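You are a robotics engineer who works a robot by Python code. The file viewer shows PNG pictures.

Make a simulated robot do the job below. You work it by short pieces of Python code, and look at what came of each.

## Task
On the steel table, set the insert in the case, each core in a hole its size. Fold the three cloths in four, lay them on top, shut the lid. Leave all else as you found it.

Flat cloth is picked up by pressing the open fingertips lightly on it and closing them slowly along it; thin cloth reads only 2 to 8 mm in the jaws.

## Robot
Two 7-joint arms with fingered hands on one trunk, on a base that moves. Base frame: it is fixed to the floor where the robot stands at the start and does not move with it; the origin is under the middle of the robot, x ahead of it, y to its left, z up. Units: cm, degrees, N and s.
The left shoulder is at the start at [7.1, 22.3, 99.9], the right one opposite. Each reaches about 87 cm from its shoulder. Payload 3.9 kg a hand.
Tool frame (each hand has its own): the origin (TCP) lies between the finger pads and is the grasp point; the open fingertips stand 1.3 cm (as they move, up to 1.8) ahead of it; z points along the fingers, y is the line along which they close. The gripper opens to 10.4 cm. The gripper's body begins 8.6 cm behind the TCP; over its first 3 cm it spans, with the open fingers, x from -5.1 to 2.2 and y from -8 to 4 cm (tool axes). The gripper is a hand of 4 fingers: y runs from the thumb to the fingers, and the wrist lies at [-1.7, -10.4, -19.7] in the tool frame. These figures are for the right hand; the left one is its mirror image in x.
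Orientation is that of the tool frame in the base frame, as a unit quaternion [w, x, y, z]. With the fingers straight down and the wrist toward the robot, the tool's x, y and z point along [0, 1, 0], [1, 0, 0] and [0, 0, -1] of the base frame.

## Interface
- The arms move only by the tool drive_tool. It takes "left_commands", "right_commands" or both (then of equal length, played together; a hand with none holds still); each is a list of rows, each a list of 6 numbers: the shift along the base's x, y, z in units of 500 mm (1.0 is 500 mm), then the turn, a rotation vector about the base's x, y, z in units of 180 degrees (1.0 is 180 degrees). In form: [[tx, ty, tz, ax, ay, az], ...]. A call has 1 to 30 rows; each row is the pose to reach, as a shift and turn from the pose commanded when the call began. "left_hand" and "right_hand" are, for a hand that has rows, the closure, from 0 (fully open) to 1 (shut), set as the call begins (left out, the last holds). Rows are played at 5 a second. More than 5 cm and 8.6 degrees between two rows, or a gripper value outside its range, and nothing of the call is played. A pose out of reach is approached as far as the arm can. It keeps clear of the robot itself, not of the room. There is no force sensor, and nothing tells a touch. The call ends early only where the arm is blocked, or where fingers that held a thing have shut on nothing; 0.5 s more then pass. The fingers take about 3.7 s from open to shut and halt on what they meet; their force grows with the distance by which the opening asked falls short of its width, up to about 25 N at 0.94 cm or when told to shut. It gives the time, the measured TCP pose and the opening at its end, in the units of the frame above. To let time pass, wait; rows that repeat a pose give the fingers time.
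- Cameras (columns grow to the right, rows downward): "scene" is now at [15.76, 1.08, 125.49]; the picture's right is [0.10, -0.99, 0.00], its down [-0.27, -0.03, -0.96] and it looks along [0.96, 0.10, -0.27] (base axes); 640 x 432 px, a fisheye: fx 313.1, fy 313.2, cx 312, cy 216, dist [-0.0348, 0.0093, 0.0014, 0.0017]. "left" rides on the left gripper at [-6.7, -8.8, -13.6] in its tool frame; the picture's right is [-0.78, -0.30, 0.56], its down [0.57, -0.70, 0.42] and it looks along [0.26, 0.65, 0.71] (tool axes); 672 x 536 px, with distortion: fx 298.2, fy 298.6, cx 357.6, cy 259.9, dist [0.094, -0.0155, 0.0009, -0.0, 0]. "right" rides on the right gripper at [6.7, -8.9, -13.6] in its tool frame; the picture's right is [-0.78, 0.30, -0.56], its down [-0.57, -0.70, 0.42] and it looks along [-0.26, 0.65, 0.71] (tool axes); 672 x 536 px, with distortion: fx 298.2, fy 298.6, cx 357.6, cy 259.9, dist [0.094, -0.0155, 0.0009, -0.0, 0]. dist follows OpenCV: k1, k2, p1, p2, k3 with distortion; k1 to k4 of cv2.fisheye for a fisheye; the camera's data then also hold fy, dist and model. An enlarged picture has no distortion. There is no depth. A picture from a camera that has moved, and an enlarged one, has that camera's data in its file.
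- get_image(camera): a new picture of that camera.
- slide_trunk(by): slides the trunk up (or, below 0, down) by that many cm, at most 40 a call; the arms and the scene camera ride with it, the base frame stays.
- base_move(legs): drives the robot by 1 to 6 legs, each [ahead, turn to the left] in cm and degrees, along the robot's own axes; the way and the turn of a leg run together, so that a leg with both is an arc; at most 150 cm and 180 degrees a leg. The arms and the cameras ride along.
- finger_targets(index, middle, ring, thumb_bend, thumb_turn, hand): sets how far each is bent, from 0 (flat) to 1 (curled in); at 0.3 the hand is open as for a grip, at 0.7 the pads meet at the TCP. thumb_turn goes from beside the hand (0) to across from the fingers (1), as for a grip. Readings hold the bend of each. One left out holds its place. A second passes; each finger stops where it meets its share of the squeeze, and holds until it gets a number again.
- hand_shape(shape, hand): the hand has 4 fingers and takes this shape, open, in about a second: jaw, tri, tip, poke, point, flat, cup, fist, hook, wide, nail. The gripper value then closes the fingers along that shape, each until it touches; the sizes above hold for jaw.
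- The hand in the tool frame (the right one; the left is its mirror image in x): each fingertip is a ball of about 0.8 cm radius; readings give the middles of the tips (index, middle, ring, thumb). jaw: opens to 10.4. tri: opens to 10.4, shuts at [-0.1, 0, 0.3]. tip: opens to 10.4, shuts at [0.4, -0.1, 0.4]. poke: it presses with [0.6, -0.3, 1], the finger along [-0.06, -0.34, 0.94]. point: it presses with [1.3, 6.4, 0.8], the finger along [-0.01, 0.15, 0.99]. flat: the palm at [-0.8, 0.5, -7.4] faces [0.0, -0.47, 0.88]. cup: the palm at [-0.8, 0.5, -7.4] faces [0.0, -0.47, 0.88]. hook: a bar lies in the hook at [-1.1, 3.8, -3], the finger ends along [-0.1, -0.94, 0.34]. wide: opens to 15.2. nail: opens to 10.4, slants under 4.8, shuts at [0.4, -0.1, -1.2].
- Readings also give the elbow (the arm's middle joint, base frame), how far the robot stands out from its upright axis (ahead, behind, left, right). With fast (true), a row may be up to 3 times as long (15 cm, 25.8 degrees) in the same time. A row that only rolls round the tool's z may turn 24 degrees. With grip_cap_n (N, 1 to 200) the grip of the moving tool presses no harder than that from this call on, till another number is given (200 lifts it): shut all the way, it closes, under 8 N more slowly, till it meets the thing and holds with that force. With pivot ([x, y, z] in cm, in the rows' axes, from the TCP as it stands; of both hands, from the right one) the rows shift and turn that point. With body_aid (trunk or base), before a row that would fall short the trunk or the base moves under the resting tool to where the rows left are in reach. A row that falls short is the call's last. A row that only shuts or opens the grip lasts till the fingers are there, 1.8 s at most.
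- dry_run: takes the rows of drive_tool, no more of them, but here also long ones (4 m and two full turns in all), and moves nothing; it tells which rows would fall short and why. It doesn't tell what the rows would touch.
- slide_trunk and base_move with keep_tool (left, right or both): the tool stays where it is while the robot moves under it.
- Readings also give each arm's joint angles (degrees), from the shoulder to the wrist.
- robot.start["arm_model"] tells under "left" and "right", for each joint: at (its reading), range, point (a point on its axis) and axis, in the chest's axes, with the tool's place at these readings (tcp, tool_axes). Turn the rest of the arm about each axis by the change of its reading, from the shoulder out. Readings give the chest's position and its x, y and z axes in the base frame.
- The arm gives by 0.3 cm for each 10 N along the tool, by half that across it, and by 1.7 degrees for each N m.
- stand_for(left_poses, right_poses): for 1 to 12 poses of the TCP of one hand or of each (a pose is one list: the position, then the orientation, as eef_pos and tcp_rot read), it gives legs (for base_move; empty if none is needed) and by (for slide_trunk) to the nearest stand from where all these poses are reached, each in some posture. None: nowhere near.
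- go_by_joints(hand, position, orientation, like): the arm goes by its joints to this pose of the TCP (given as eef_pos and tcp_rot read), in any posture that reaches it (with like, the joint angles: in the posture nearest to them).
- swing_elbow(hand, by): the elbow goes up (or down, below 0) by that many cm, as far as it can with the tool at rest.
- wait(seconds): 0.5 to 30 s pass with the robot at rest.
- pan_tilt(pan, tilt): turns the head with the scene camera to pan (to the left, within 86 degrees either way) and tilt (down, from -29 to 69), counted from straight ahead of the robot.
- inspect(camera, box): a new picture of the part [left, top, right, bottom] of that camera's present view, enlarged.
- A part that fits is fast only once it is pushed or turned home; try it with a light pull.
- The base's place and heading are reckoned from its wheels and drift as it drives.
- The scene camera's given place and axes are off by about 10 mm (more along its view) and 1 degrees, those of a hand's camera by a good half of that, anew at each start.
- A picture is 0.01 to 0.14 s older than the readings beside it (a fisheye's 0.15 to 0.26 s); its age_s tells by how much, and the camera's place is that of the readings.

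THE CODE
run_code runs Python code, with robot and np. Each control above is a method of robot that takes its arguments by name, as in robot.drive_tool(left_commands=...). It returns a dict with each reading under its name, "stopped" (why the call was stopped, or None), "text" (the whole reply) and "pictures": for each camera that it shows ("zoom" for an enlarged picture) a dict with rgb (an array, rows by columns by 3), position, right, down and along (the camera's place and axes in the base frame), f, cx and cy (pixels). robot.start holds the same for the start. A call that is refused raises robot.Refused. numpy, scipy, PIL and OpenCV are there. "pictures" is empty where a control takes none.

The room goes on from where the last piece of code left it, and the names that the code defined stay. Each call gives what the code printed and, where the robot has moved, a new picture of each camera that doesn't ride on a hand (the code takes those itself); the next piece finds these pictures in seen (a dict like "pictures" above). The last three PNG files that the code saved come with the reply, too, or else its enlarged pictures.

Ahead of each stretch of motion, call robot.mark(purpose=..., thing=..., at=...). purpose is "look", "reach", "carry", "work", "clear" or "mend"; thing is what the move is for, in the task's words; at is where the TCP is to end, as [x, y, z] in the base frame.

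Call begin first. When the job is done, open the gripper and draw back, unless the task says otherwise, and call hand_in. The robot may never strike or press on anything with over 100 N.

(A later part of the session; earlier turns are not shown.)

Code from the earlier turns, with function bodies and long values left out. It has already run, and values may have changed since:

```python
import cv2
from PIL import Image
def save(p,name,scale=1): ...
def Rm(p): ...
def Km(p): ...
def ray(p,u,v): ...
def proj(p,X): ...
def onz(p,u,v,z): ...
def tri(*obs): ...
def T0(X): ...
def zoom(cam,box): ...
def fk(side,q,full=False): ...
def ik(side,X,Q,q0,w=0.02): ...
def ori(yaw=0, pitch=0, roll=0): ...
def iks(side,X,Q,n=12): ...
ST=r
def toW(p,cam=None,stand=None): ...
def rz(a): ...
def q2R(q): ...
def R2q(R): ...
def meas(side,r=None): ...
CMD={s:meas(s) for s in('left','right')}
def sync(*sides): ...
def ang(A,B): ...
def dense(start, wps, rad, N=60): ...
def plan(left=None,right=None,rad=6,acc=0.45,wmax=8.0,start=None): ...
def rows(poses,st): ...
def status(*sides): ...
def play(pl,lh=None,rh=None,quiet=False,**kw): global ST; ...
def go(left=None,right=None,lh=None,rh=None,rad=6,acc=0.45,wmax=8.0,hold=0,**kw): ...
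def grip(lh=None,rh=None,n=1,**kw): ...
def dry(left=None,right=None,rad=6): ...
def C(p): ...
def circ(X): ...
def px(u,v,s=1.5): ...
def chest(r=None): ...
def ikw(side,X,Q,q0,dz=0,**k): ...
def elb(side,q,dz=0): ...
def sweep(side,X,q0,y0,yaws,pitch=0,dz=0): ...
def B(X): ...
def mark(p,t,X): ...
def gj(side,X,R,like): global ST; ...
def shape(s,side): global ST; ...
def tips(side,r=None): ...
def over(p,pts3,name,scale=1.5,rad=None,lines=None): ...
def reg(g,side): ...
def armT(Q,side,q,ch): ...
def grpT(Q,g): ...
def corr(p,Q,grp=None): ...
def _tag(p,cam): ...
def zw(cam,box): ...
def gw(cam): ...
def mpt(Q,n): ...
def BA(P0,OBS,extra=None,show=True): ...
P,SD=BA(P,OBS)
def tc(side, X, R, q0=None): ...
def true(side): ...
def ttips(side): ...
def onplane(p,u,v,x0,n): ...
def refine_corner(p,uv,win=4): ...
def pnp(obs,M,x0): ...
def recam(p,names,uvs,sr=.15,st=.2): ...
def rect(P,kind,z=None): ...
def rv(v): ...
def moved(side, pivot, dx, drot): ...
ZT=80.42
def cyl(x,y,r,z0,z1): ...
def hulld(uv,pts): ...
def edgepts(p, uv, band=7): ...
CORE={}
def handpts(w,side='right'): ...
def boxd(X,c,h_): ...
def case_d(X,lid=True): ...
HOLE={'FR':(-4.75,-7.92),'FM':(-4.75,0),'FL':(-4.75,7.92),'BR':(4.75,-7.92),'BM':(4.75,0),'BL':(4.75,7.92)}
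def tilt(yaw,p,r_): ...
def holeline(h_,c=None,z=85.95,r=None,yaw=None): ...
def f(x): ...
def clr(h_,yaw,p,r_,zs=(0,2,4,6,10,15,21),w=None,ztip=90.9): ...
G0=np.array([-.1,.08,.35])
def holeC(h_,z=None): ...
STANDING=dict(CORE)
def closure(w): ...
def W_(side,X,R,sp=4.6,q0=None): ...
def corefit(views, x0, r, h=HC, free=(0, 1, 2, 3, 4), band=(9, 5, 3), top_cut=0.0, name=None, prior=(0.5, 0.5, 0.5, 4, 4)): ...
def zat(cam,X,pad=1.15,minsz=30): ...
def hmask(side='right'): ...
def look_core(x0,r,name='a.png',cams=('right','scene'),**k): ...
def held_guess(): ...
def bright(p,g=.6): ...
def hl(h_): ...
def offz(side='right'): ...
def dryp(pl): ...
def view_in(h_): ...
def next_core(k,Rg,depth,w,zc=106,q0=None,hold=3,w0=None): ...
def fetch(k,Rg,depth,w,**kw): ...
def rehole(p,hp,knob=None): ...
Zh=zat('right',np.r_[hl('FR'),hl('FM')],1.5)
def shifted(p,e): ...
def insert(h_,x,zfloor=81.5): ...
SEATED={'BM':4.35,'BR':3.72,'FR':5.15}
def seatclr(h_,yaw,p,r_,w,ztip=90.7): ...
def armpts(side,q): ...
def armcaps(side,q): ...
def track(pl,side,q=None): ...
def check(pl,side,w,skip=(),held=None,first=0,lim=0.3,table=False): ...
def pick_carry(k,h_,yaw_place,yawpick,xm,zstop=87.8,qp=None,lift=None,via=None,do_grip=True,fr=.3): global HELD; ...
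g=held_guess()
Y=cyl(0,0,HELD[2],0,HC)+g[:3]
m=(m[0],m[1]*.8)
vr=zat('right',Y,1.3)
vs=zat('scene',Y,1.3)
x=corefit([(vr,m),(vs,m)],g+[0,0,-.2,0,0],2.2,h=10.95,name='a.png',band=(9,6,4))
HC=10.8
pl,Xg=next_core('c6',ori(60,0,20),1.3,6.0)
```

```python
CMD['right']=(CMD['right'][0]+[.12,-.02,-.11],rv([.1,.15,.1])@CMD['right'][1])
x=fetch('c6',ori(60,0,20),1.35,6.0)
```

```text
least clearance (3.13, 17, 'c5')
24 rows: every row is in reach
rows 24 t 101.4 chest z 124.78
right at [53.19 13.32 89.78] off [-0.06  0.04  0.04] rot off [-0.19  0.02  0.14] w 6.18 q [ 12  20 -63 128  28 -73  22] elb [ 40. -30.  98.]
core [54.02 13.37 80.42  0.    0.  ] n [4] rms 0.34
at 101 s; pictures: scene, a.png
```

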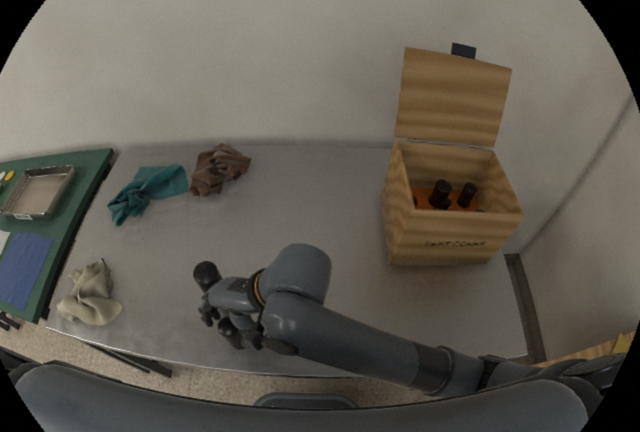

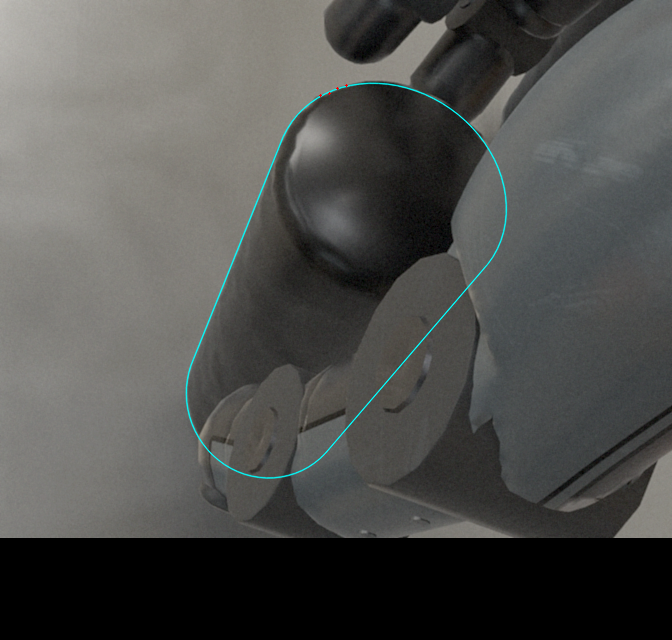

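```python
def view_in(h_,h=10.8):
    g=held_guess(); print('guess',g,'hole',holeC(h_))
    Y=cyl(0,0,HELD[2],0,HC)+g[:3]; m=hmask(); m=(m[0],m[1]*.8)
    x=corefit([(zat('right',Y,1.3),m),(zat('scene',Y,1.3),m)],g+[0,0,-.1,0,0],HELD[2]+.01,h=h,name='a.png',band=(10,6,4))
    global Zh
    Zh=zat('right',hl(h_),2.6); over(bright(Zh),None,'b.png',lines=[hl(k) for k in HOLE]); return x
if pick_carry('c6','FL',40,60,np.array([53.95,13.38,ZT]),zstop=98.5,lift=(56,8)): x=view_in('FL')
```

```text
w 3.0 [[0.96, 2.07, 0.5], [-1.05, 2.28, 0.29], [-2.95, -0.72, -5.4], [0.01, -2.77, 0.3]]
least clearance (2.11, 13, 'case', 133, 119)
18 rows: every row is in reach
rows 18 t 109.1 chest z 124.86
right at [ 77.47 -25.15 107.54] off [ 0.04 -0.05 -0.05] rot off [-0.24 -0.2   0.34] w 2.62 q [ 104   94 -125  100  -27   45  133] elb [ 44. -48. 136.]
guess [ 77.6  -25.2   98.35  -0.45   0.38] hole [ 77.95 -25.13  86.16]
core [ 77.4  -25.11  98.45   1.85   1.11] n [34, 57] rms 0.93
at 109 s; pictures: scene, a.png, b.png
```

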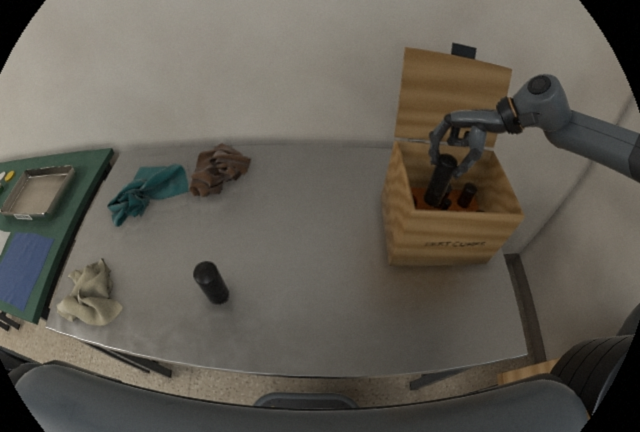

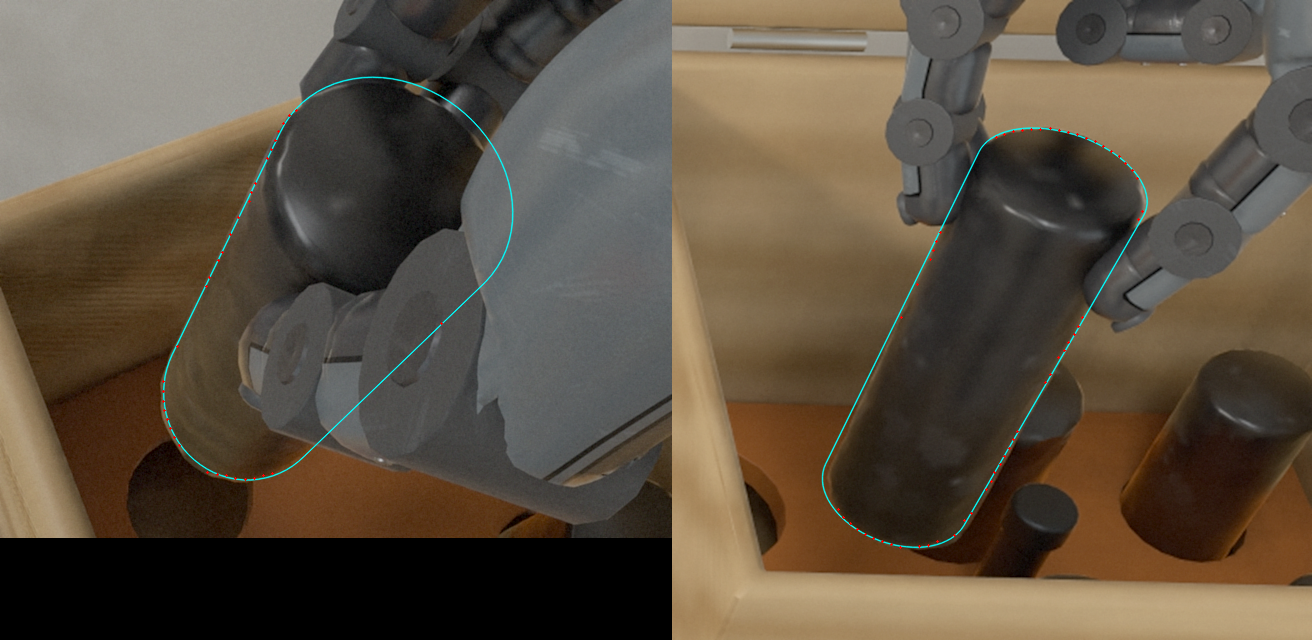

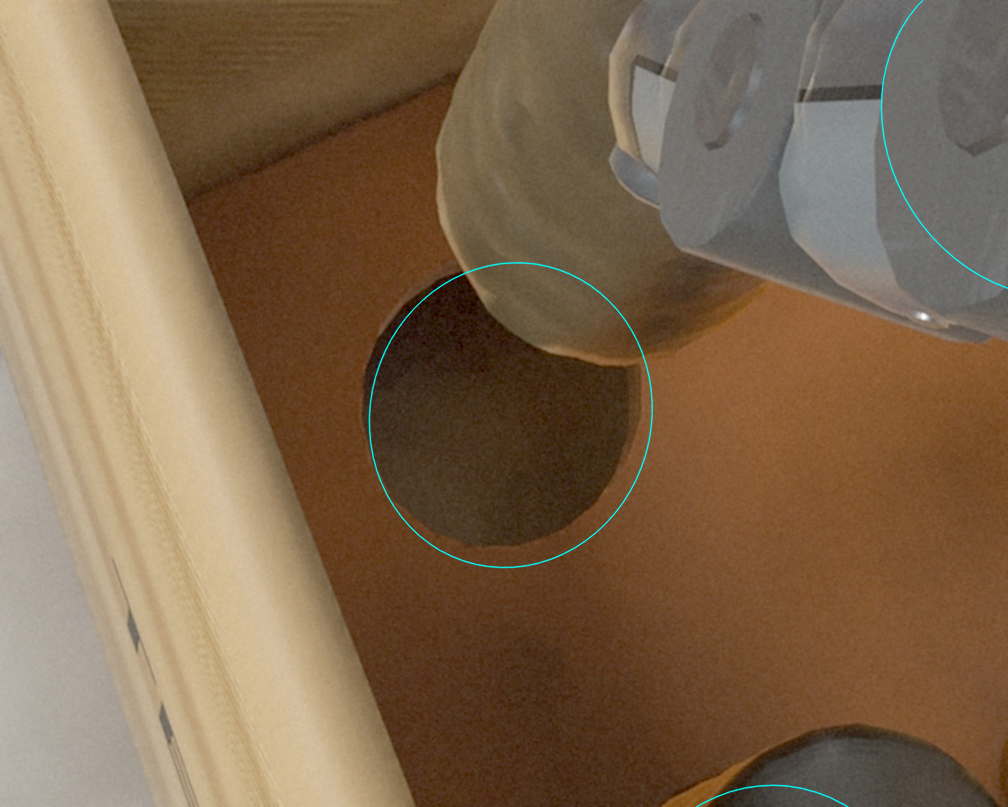

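```python
e=rehole(Zh,{'FL':[(362,410),(420,287),(495,547),(640,400),(590,505),(400,508)]})
g=held_guess(); Y=cyl(0,0,HELD[2],0,HC)+g[:3]; m=hmask(); m=(m[0],m[1]*.8)
vr=shifted(zat('right',Y,1.3),e); vs=zat('scene',Y,1.3)
x=corefit([(vr,(m[0]+e,m[1])),(vs,m)],g+np.r_[e,0,0]+[0,0,-.1,0,0],1.86,h=10.75,name='a.png',band=(10,6,4))
print(g[:3]+e)
over(zat('scene',np.r_[[mpt(P,'cFL')],[mpt(P,'cBL')],ttips('right')],1.3),ttips('right')[[0,1,3]],'b.png',rad=.8,lines=[rect(P,'n'),rect(P,'c'),hl('BL'),hl('BR')])
```

```text
cam shift [-0.01 -0.27  0.12] [-0.2 -1.4 -0.5 -0.4 -1.2  0.1 -0.1 -1.3  0.6]
core [ 77.39 -25.32  98.36   1.02   2.27] n [40, 84] rms 1.03
[ 77.58 -25.46  98.47]
at 109 s; pictures: a.png, b.png
```

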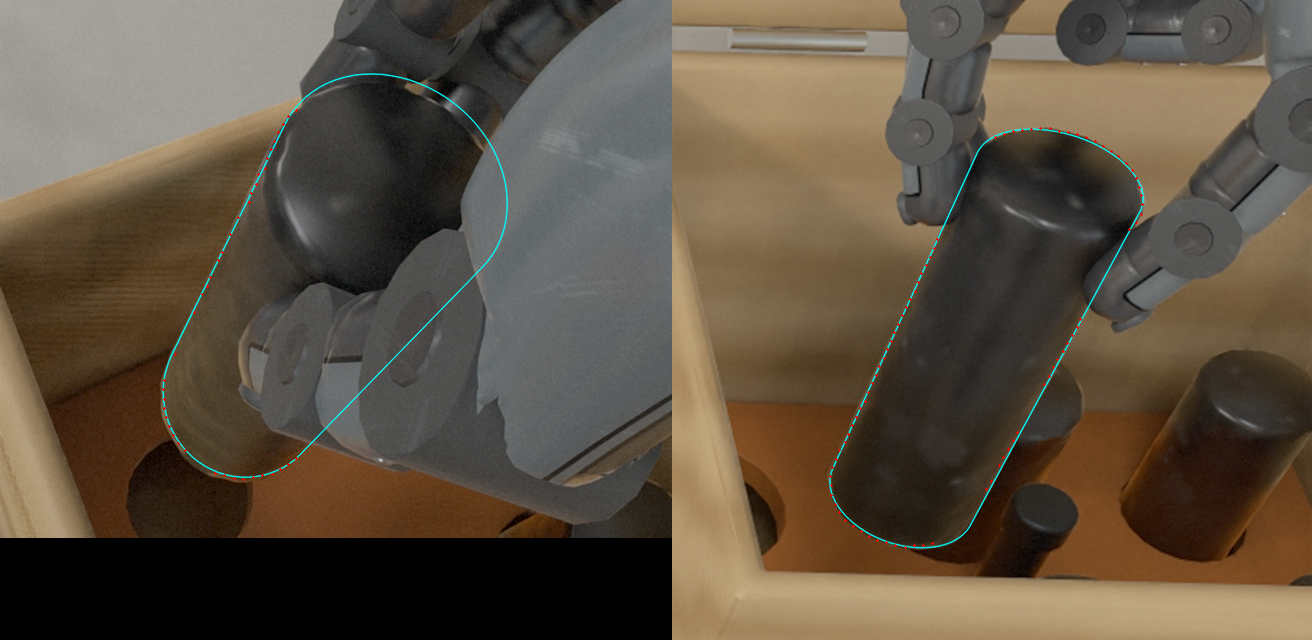

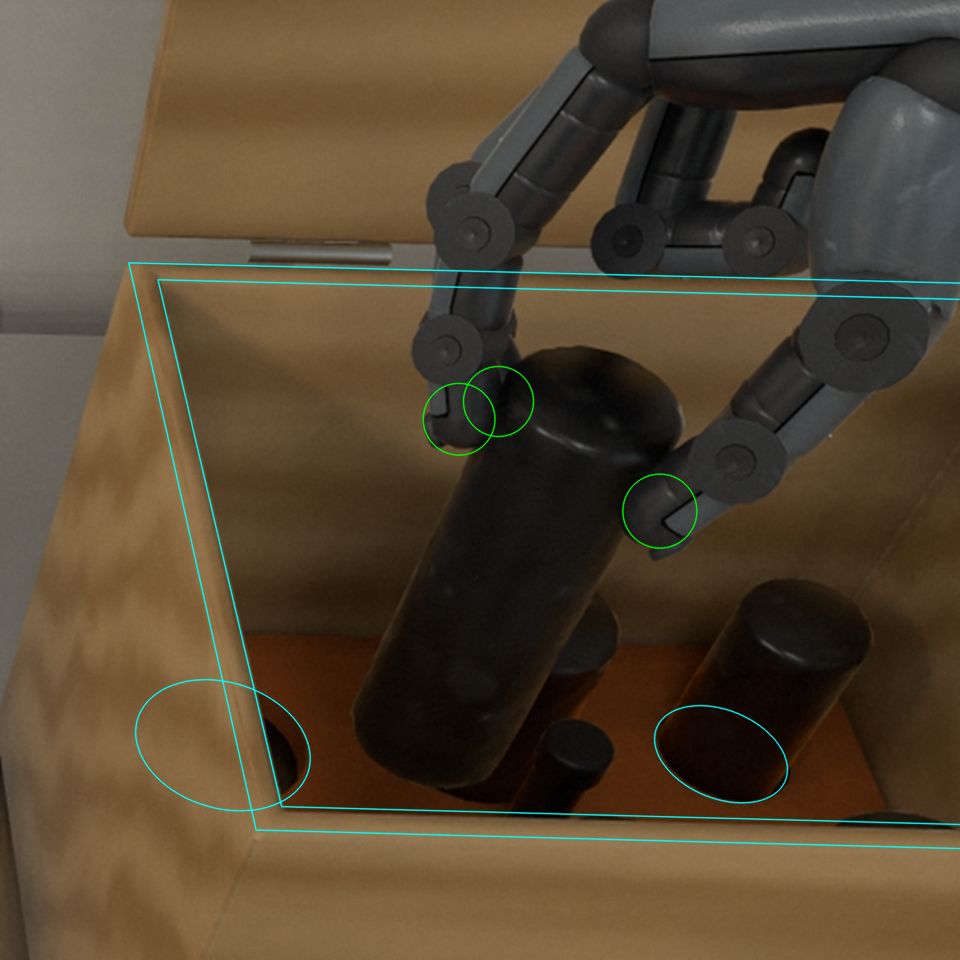

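```python
xt,Rt=true('right'); pl=plan(right=[(CMD['right'][0]+[.2,0,-16.8],CMD['right'][1])]); check(pl,'right',3.7,lim=-9); dryp(pl)
ok=insert('FL',[77.42,-25.27,98.36,1.0,1.8])
save(bright(gw('right')),'a.png',1.5)
```

```text
least clearance (-0.25, 5, 'case', 128, 119)
6 rows: every row is in reach
entry off [-0.03 -0.   -0.01]
rows 4 t 112.4 chest z 124.86
right at [ 77.59 -24.91  90.6 ] off [ 0.04 -0.06 -0.  ] rot off [-0.15 -0.02 -0.1 ] w 2.62 q [  77   82 -118   95  -12   27  109] elb [ 49. -47. 129.]
at 112 s; pictures: scene, a.png
```

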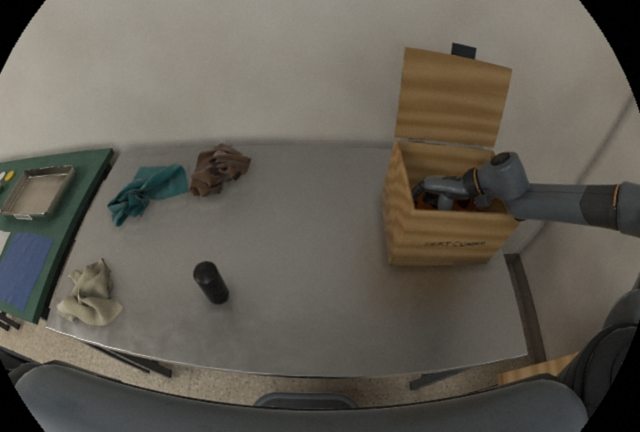

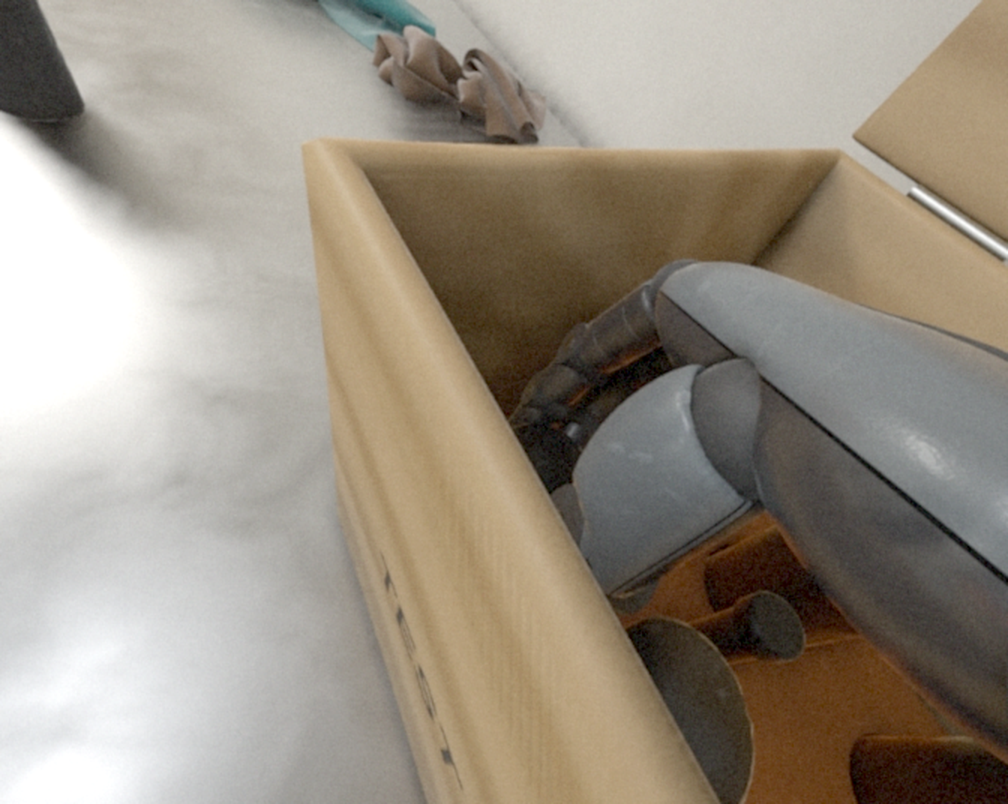

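```python
SEATED['FL']=3.72
for ypick in(45,20):
    Rg=ori(ypick,0,22)
    try: pl,Xg=next_core('c5',Rg,1.4,7.2,q0=[30,25,-65,110,25,-73,40])
    except RuntimeError: continue
    Rp=ori(-45,0,22); Xp=holeC('BL',90.9)
    pl2=plan(right=[(Xg+[0,0,23],rz(-.3*(ypick+45))@Rg),(Xp+[0,0,22],Rp),(Xp,Rp)],start={'right':pl['right'][-1]},rad=3)
    allp={'right':pl['right']+pl2['right']}
    qs=track(allp,'right'); print(np.array(qs)[[len(pl['right'])-1,-1]].round(0))
    dryp(allp)
```

```text
least clearance (3.12, 0, 'case', 63, 119)
[[ 47.  24. -78. 110.  33. -52.  60.]
 [ 24.  55. -44. 108.  14. -69. 108.]]
46 rows: every row is in reach
least clearance (3.13, 0, 'case', 63, 119)
[[ 36.  18. -77. 111.   8. -68.  84.]
 [ 22.  53. -43. 108.  14. -70. 107.]]
46 rows: every row is in reach
at 112 s; pictures: scene
```

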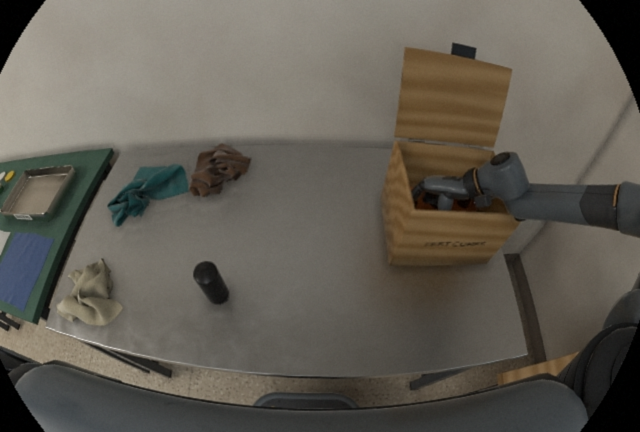

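```python
x=fetch('c5',ori(25,0,22),1.4,7.2,q0=[36,18,-77,111,8,-68,84])
c=CORE['c5']; m=hmask(); x=corefit([(zat('right',cyl(c[0],c[1],c[2],ZT,ZT+HC),1.3),(m[0],m[1]*.8))],[c[0],c[1],ZT-.1,0,0],c[2],h=10.75,free=(0,1),band=(16,8,4),name='a.png')
```

```text
least clearance (3.13, 0, 'case', 63, 119)
23 rows: every row is in reach
rows 23 t 118.7 chest z 124.83
right at [63.77 19.4  89.55] off [-0.07  0.04 -0.01] rot off [-0.21 -0.23  0.13] w 7.33 q [  95   21 -119  112   14  -41  142] elb [ 64. -21. 128.]
core [64.53 19.47 80.42  0.    0.  ] n [43] rms 0.59
core [64.39 19.38 80.32  0.    0.  ] n [46] rms 0.89
at 119 s; pictures: scene, a.png
```

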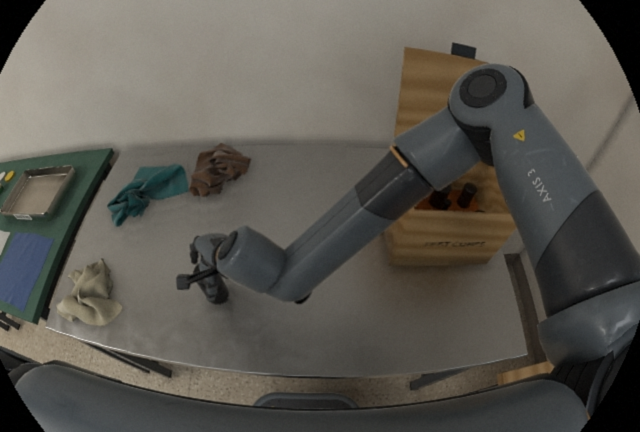

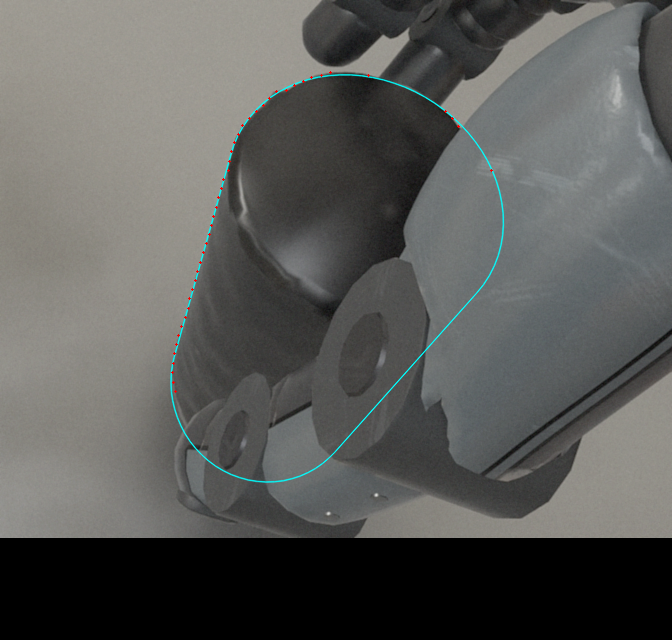

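```python
if pick_carry('c5','BL',-45,25,np.array([64.45,19.42,ZT]),zstop=98.5,lift=(66,12),qp=[40,60,-60,108,25,-70,120],fr=.2): x=view_in('BL')
```

```text
w 5.76 [[0.99, 3.67, 0.54], [-1.08, 3.44, 0.44], [-3.02, -0.72, -5.38], [-0.03, -3.67, 0.34]]
w 4.6
least clearance (1.66, 14, 'case', 133, 119)
19 rows: every row is in reach
rows 19 t 125.3 chest z 124.83
right at [ 87.02 -25.16 107.59] off [0.01 0.03 0.06] rot off [ 0.02 -0.17  0.09] w 4.04 q [ 111   83 -124  124   50  -55  131] elb [ 48. -45. 138.]
guess [ 87.48 -24.93  98.55   0.16  -0.09] hole [ 87.45 -25.21  86.16]
core [ 87.76 -24.94  98.4    1.37  -1.29] n [27, 93] rms 1.37
at 125 s; pictures: scene, a.png, b.png
```

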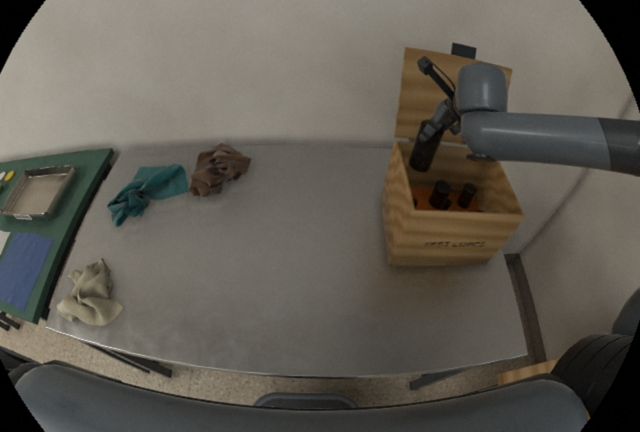

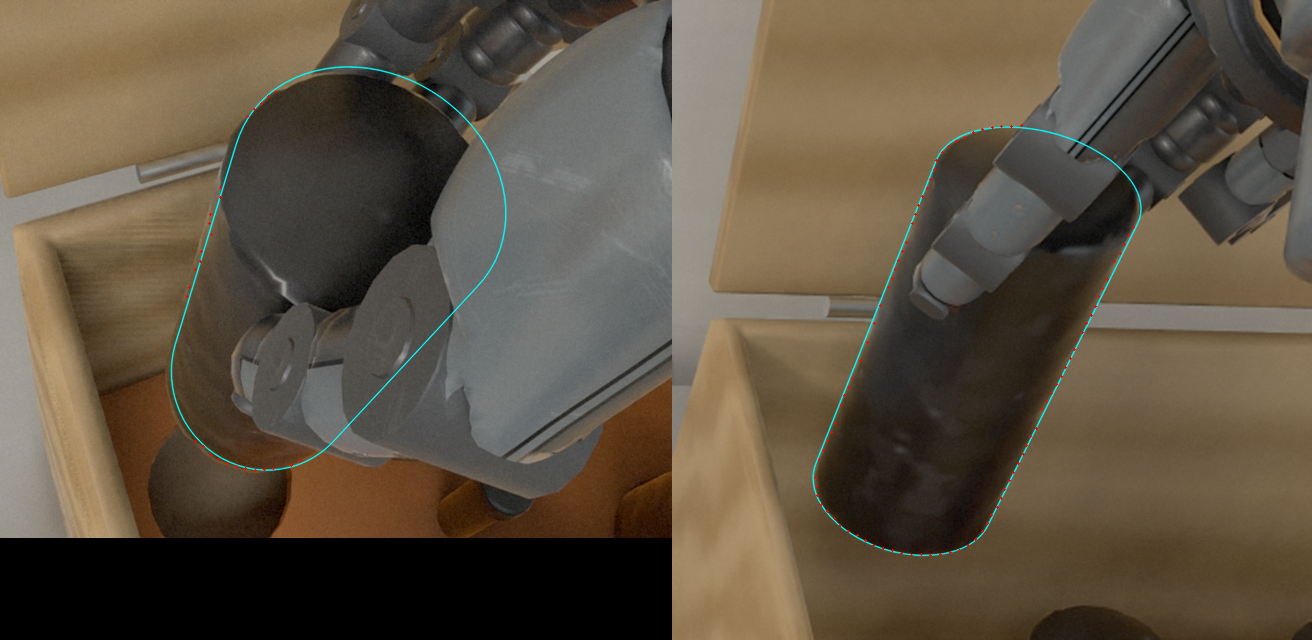

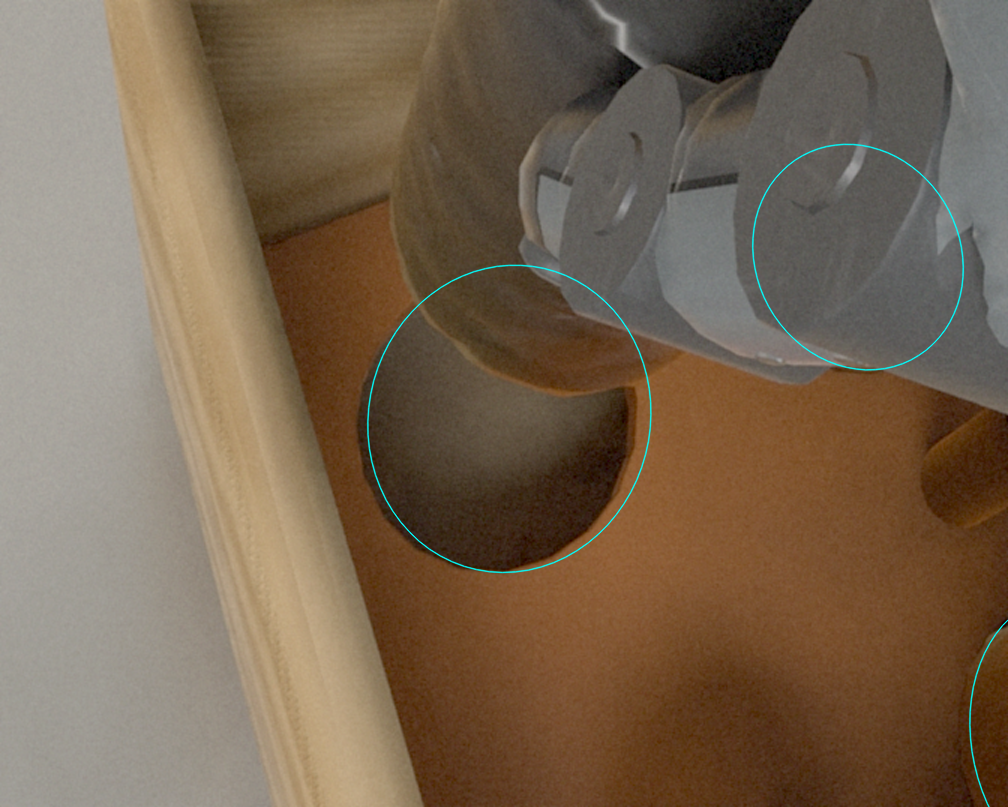

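```python
e=rehole(Zh,{'BL':[(358,425),(400,320),(490,571),(635,420),(595,525),(395,525)]})
g=held_guess(); Y=cyl(0,0,HELD[2],0,HC)+g[:3]; m=hmask(); m=(m[0],m[1]*.8)
vr=shifted(zat('right',Y,1.3),e); vs=zat('scene',Y,1.3)
x=corefit([(vr,(m[0]+e,m[1])),(vs,m)],g+np.r_[e,0,0]+[0,0,-.1,0,0],2.58,h=10.75,name='a.png',band=(10,6,4))
print(g[:3]+e)
pl=plan(right=[(CMD['right'][0]+[-.2,-.1,-16.9],CMD['right'][1])]); check(pl,'right',5.2,lim=-9); dryp(pl)
```

```text
cam shift [-0.1  -0.15  0.23] [-0.1 -1.2 -0.2 -1.6 -0.1 -0.6 -0.5 -0.7  1.1]
core [ 87.75 -24.98  98.44   0.84  -1.82] n [46, 97] rms 1.05
[ 87.38 -25.08  98.78]
least clearance (1.13, 3, 'case', 6, 119)
6 rows: every row is in reach
at 125 s; pictures: scene, a.png
```

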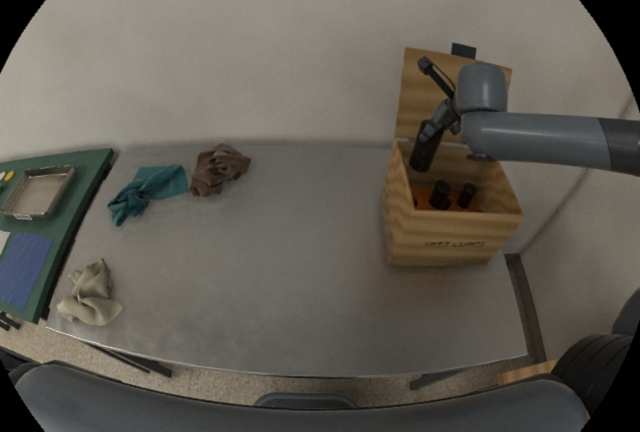

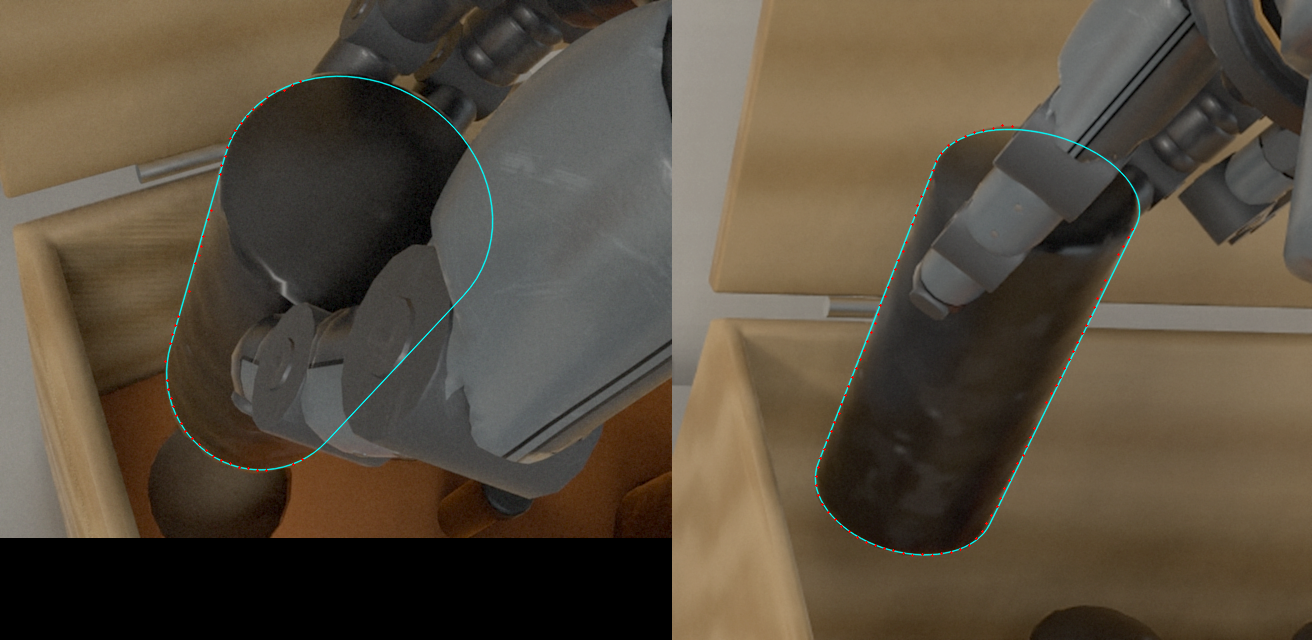

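```python
ok=insert('BL',[87.75,-24.98,98.44,.8,-1.7])
save(bright(gw('right')),'a.png',1.5)
CL={}
CL['teal']=C(zw('scene',[100,145,200,235])); CL['brown']=C(zw('scene',[183,135,258,205])); CL['cream']=C(zw('scene',[48,248,133,333]))
ims=[cv2.resize(CL[k]['rgb'],(640,640)) for k in CL]; Image.fromarray(np.hstack(ims)).save('b.png')
CL['lteal']=C(zw('left',[415,260,520,370])); CL['lbrown']=C(zw('left',[465,205,560,295])); CL['lcream']=C(zw('left',[465,395,600,530]))
Image.fromarray(np.hstack([CL[k]['rgb'] for k in('lteal','lbrown','lcream')])).save('c.png')
```

```text
entry off [-0.01 -0.03  0.03]
rows 4 t 129.3 chest z 124.69
right at [ 86.9  -25.28  90.64] off [-0.02 -0.03  0.09] rot off [-0.11  0.04  0.22] w 3.93 q [  82   71 -117  112   28  -51  146] elb [ 53. -44. 129.]
at 129 s; pictures: scene, a.png, b.png
```

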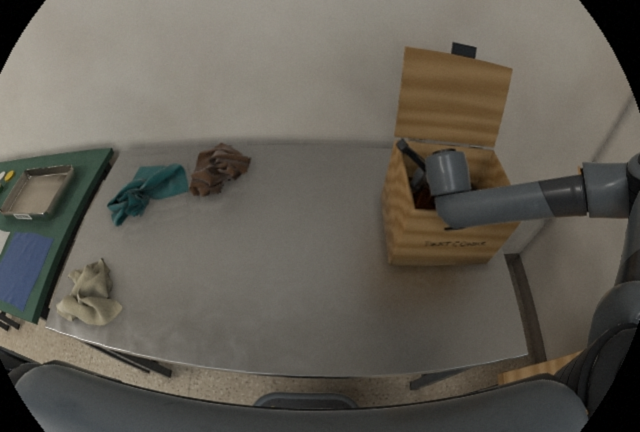

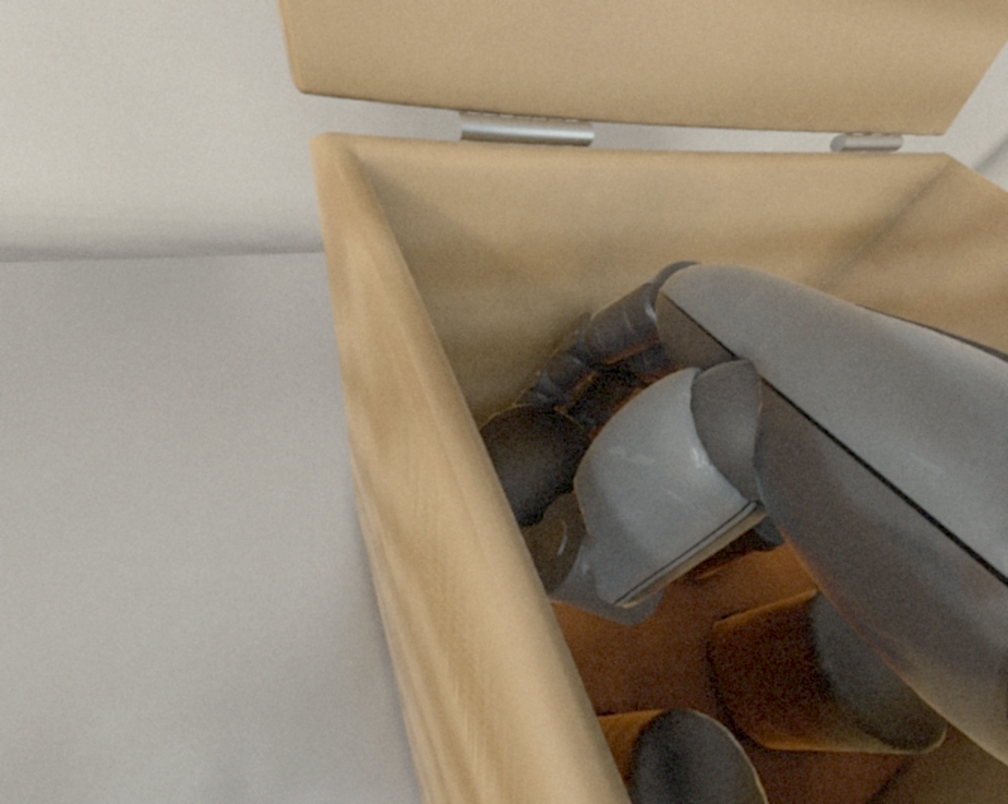

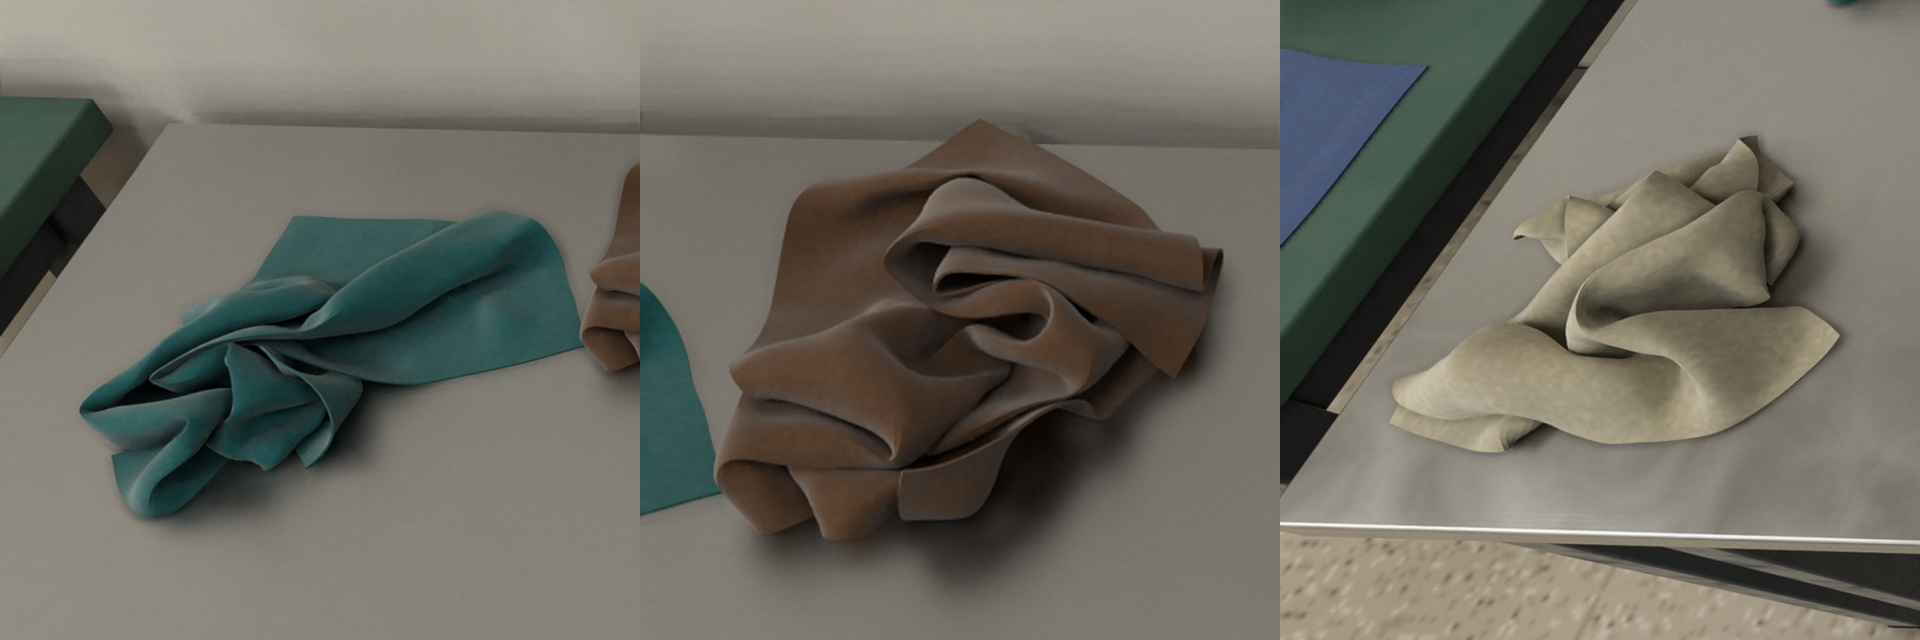

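View /workdir/runs/start0/c.png

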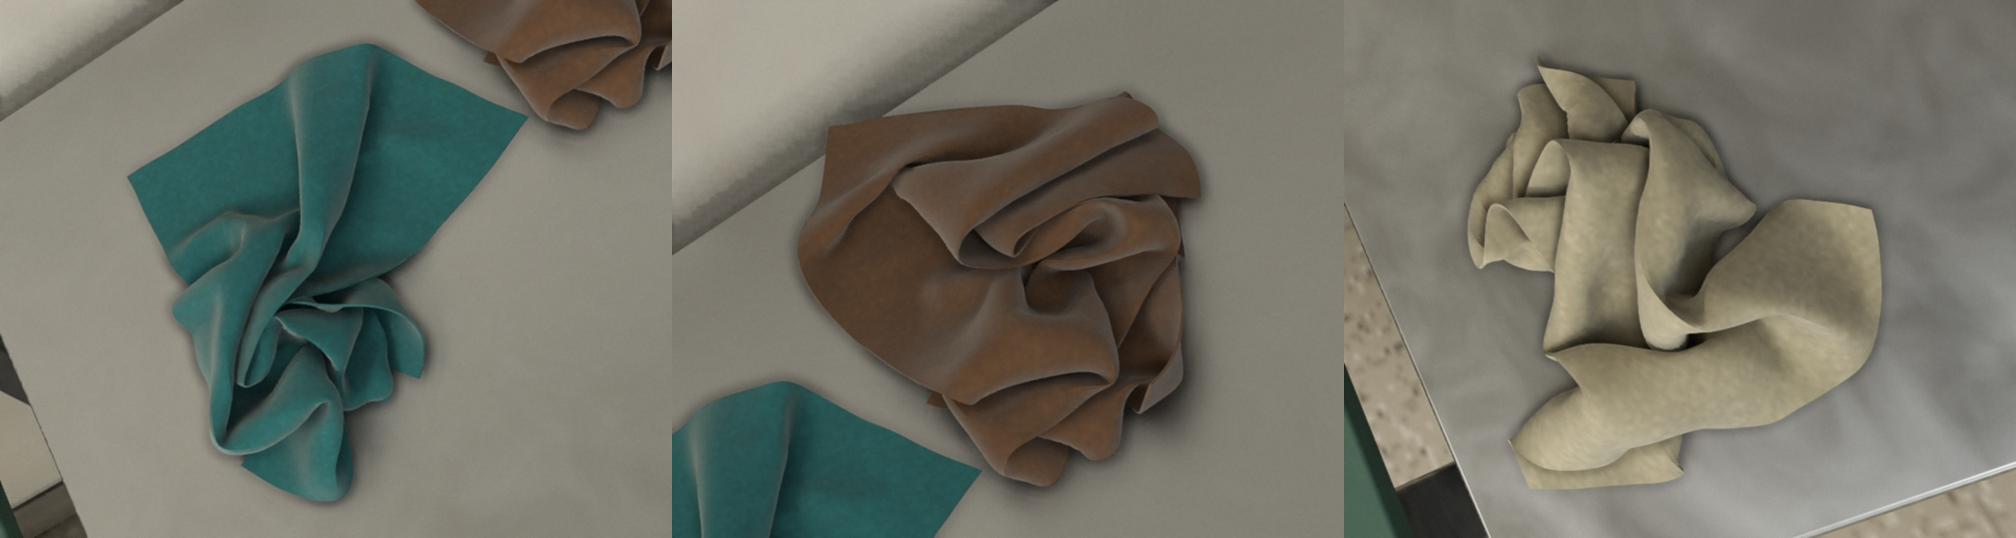

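```python
import time
for k in('lteal','lbrown','lcream'): save(CL[k],k+'.png',1.5)
for k,L_ in {'teal':[(293,216),(581,347),(113,454),(306,468),(530,217)],'brown':[(341,119),(535,378),(560,240),(260,472),(160,185)],'cream':[(559,336),(110,422),(477,136),(233,238)]}.items():
    print(k,[onz(CL[k],u,v,ZT+.2) for u,v in L_])
```

```text
teal [array([106.02,  55.85,  80.62]), array([94.79, 33.95, 80.62]), array([86.12, 58.33, 80.62]), array([85.31, 47.02, 80.62]), array([106.23,  40.33,  80.62])]
brown [array([116.17,  28.46,  80.62]), array([101.03,  18.13,  80.62]), array([108.83,  18.24,  80.62]), array([95.99, 27.52, 80.62]), array([111.82,  35.02,  80.62])]
cream [array([58.29, 43.58, 80.62]), array([53.29, 66.1 , 80.62]), array([71.17, 54.79, 80.62]), array([63.98, 66.16, 80.62])]
at 129 s; pictures: lteal.png, lbrown.png, lcream.png
```

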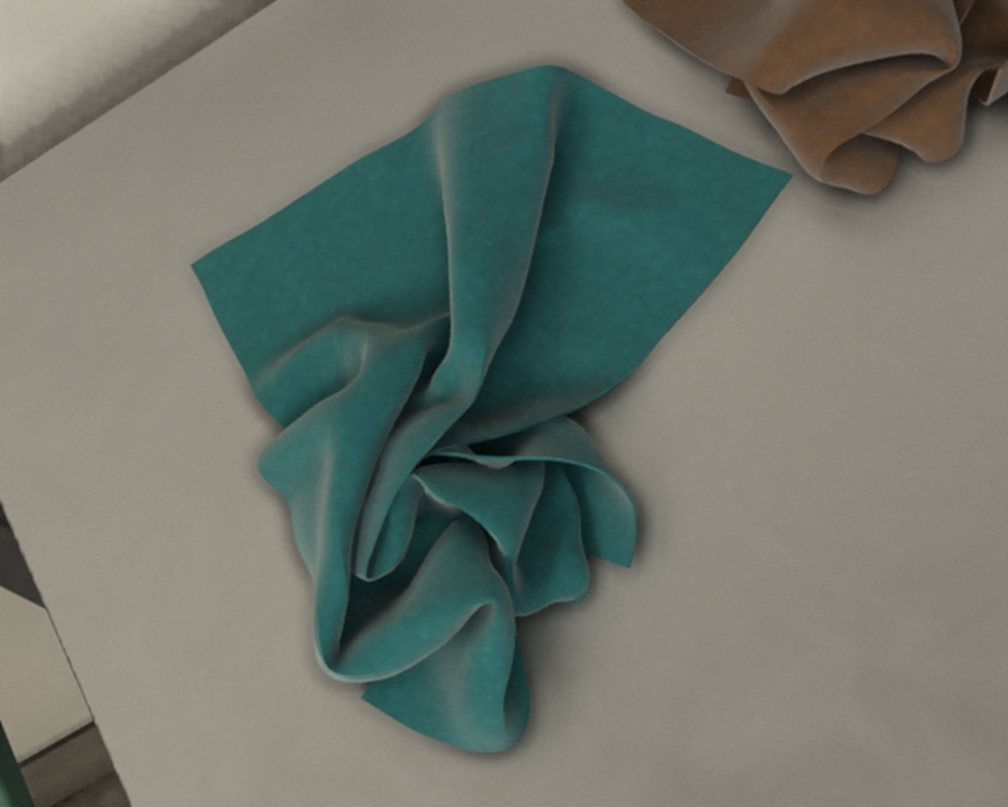

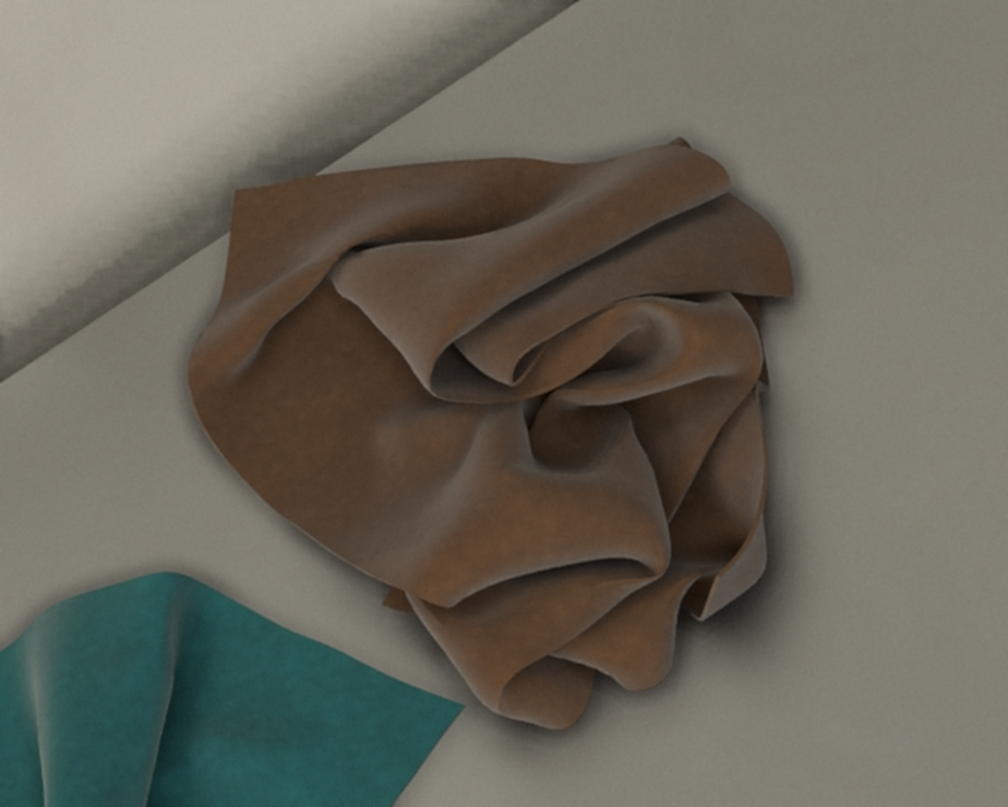

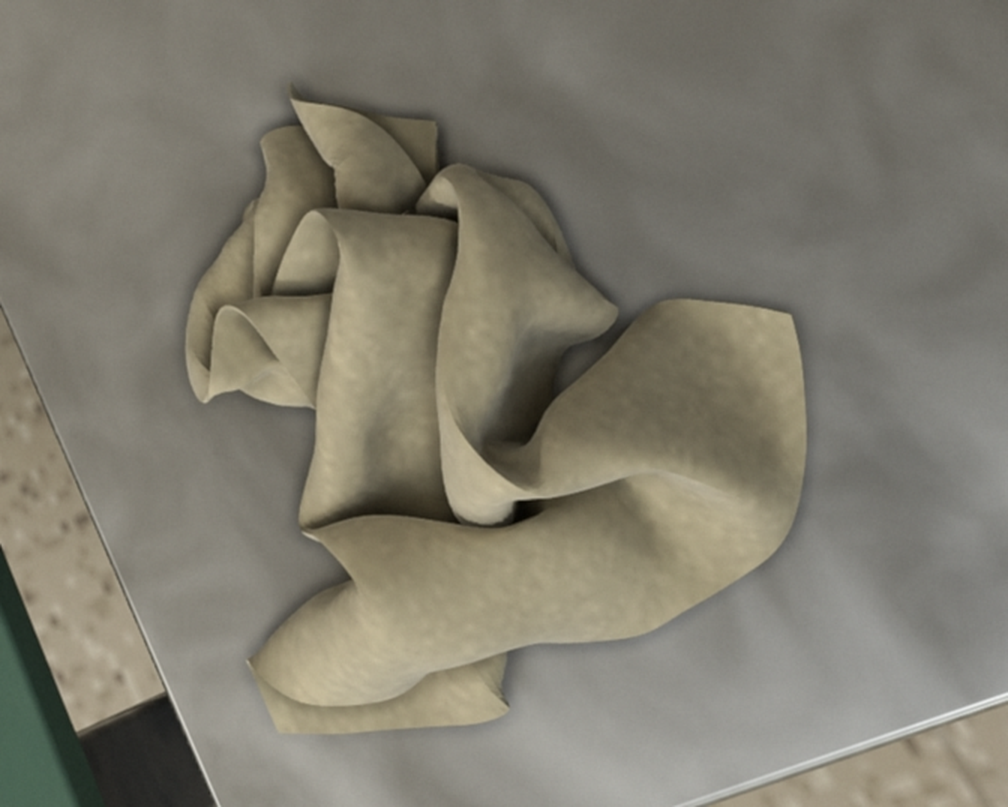

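```python
c,A=chest()
for X,y in(([95.5,37.5,81.6],-14),([70,30,81.6],-45),([70,30,115],-45)):
    print(X,y)
    for q in iks('left',A.T@(np.array(X)-c),ori(y),20): print('   ',q.round(0),elb('left',q).round(0))
dry(left=[([85,40,125],ori(-14)),([95.5,37.5,90],None),([95.5,37.5,81.6],None),([75,20,120],ori(-45)),([70,30,82],None),([55,30,82],ori(-60)),([85,30,82],ori(-90))])
```

```text
[95.5, 37.5, 81.6] -14
    [ 33.  23.   2.  56.  35. -57. -23.] [ 52.  32. 105.]
    [ 70.   2. 120.  57. 144.  56.  89.] [ 61.  20. 114.]
    [ 51.  53. -76.  39. -56.  28. 139.] [ 54.  40. 115.]
    [  84.   40. -147.   44. -156.  -20.  -61.] [ 62.  32. 124.]
    [ 40.  45. -35.  37. -95.  40. 142.] [ 53.  39. 111.]
    [ 34.  40. -27.  60.  56. -46.  -9.] [ 51.  38. 108.]
    [ 51.  57. -73.  63.  82. -26.   5.] [ 54.  42. 116.]
[70, 30, 81.6] -45
    [  95.   76. -142.  102. -145.  -11. -126.] [ 52.  45. 133.]
    [ -12.   47.   -1.   97. -105.   57.  127.] [ 30.  43. 105.]
    [  93.   81. -139.  117.  134.    5.  -49.] [ 50.  46. 133.]
    [ 87. -17. 147. 116. 145.  89.  31.] [ 60.   8. 119.]
    [ 33.  90. -82. 103. -38.  12. 102.] [ 41.  50. 124.]
    [  7.  82. -46.  99. -68.  24. 123.] [ 37.  50. 119.]
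    [  90.  -11.  137.  101.  -45.  -85. -134.] [ 61.  11. 121.]
    [  4.  84. -43. 119.  70. -24. -10.] [ 36.  51. 120.]
[70, 30, 115] -45
    [-16.  87.  36. 131. 107. -70.  -8.] [ 32.  51. 125.]
    [-22.  94.  31. 111. -63.  65. 149.] [ 33.  51. 128.]
    [146.  -0. 136. 136.  88.  86.  44.] [ 52.   8. 148.]
    [ 81. 123. -71. 135. 125. -51. -18.] [ 30.  49. 136.]
45 rows: left hand would fall short: row 10, 11, 12, 13, 14, 24, 25, 26, 27, 28, 29, 30 (row 10: joint 1, 2 at its end (1 is at the shoulder); short by 5.4 cm and 0.0 degrees; another posture of the arm reaches the last pose; with body_aid the robot looks for a place from which the rows are in reach)
left fingertips at the last pose, as now bent (base frame): [[47.1, 72.9, 81.8], [48.9, 74.4, 81.7], [50.8, 76.0, 82.1], [40.2, 82.7, 82.0]]
at 129 s; pictures: scene
```

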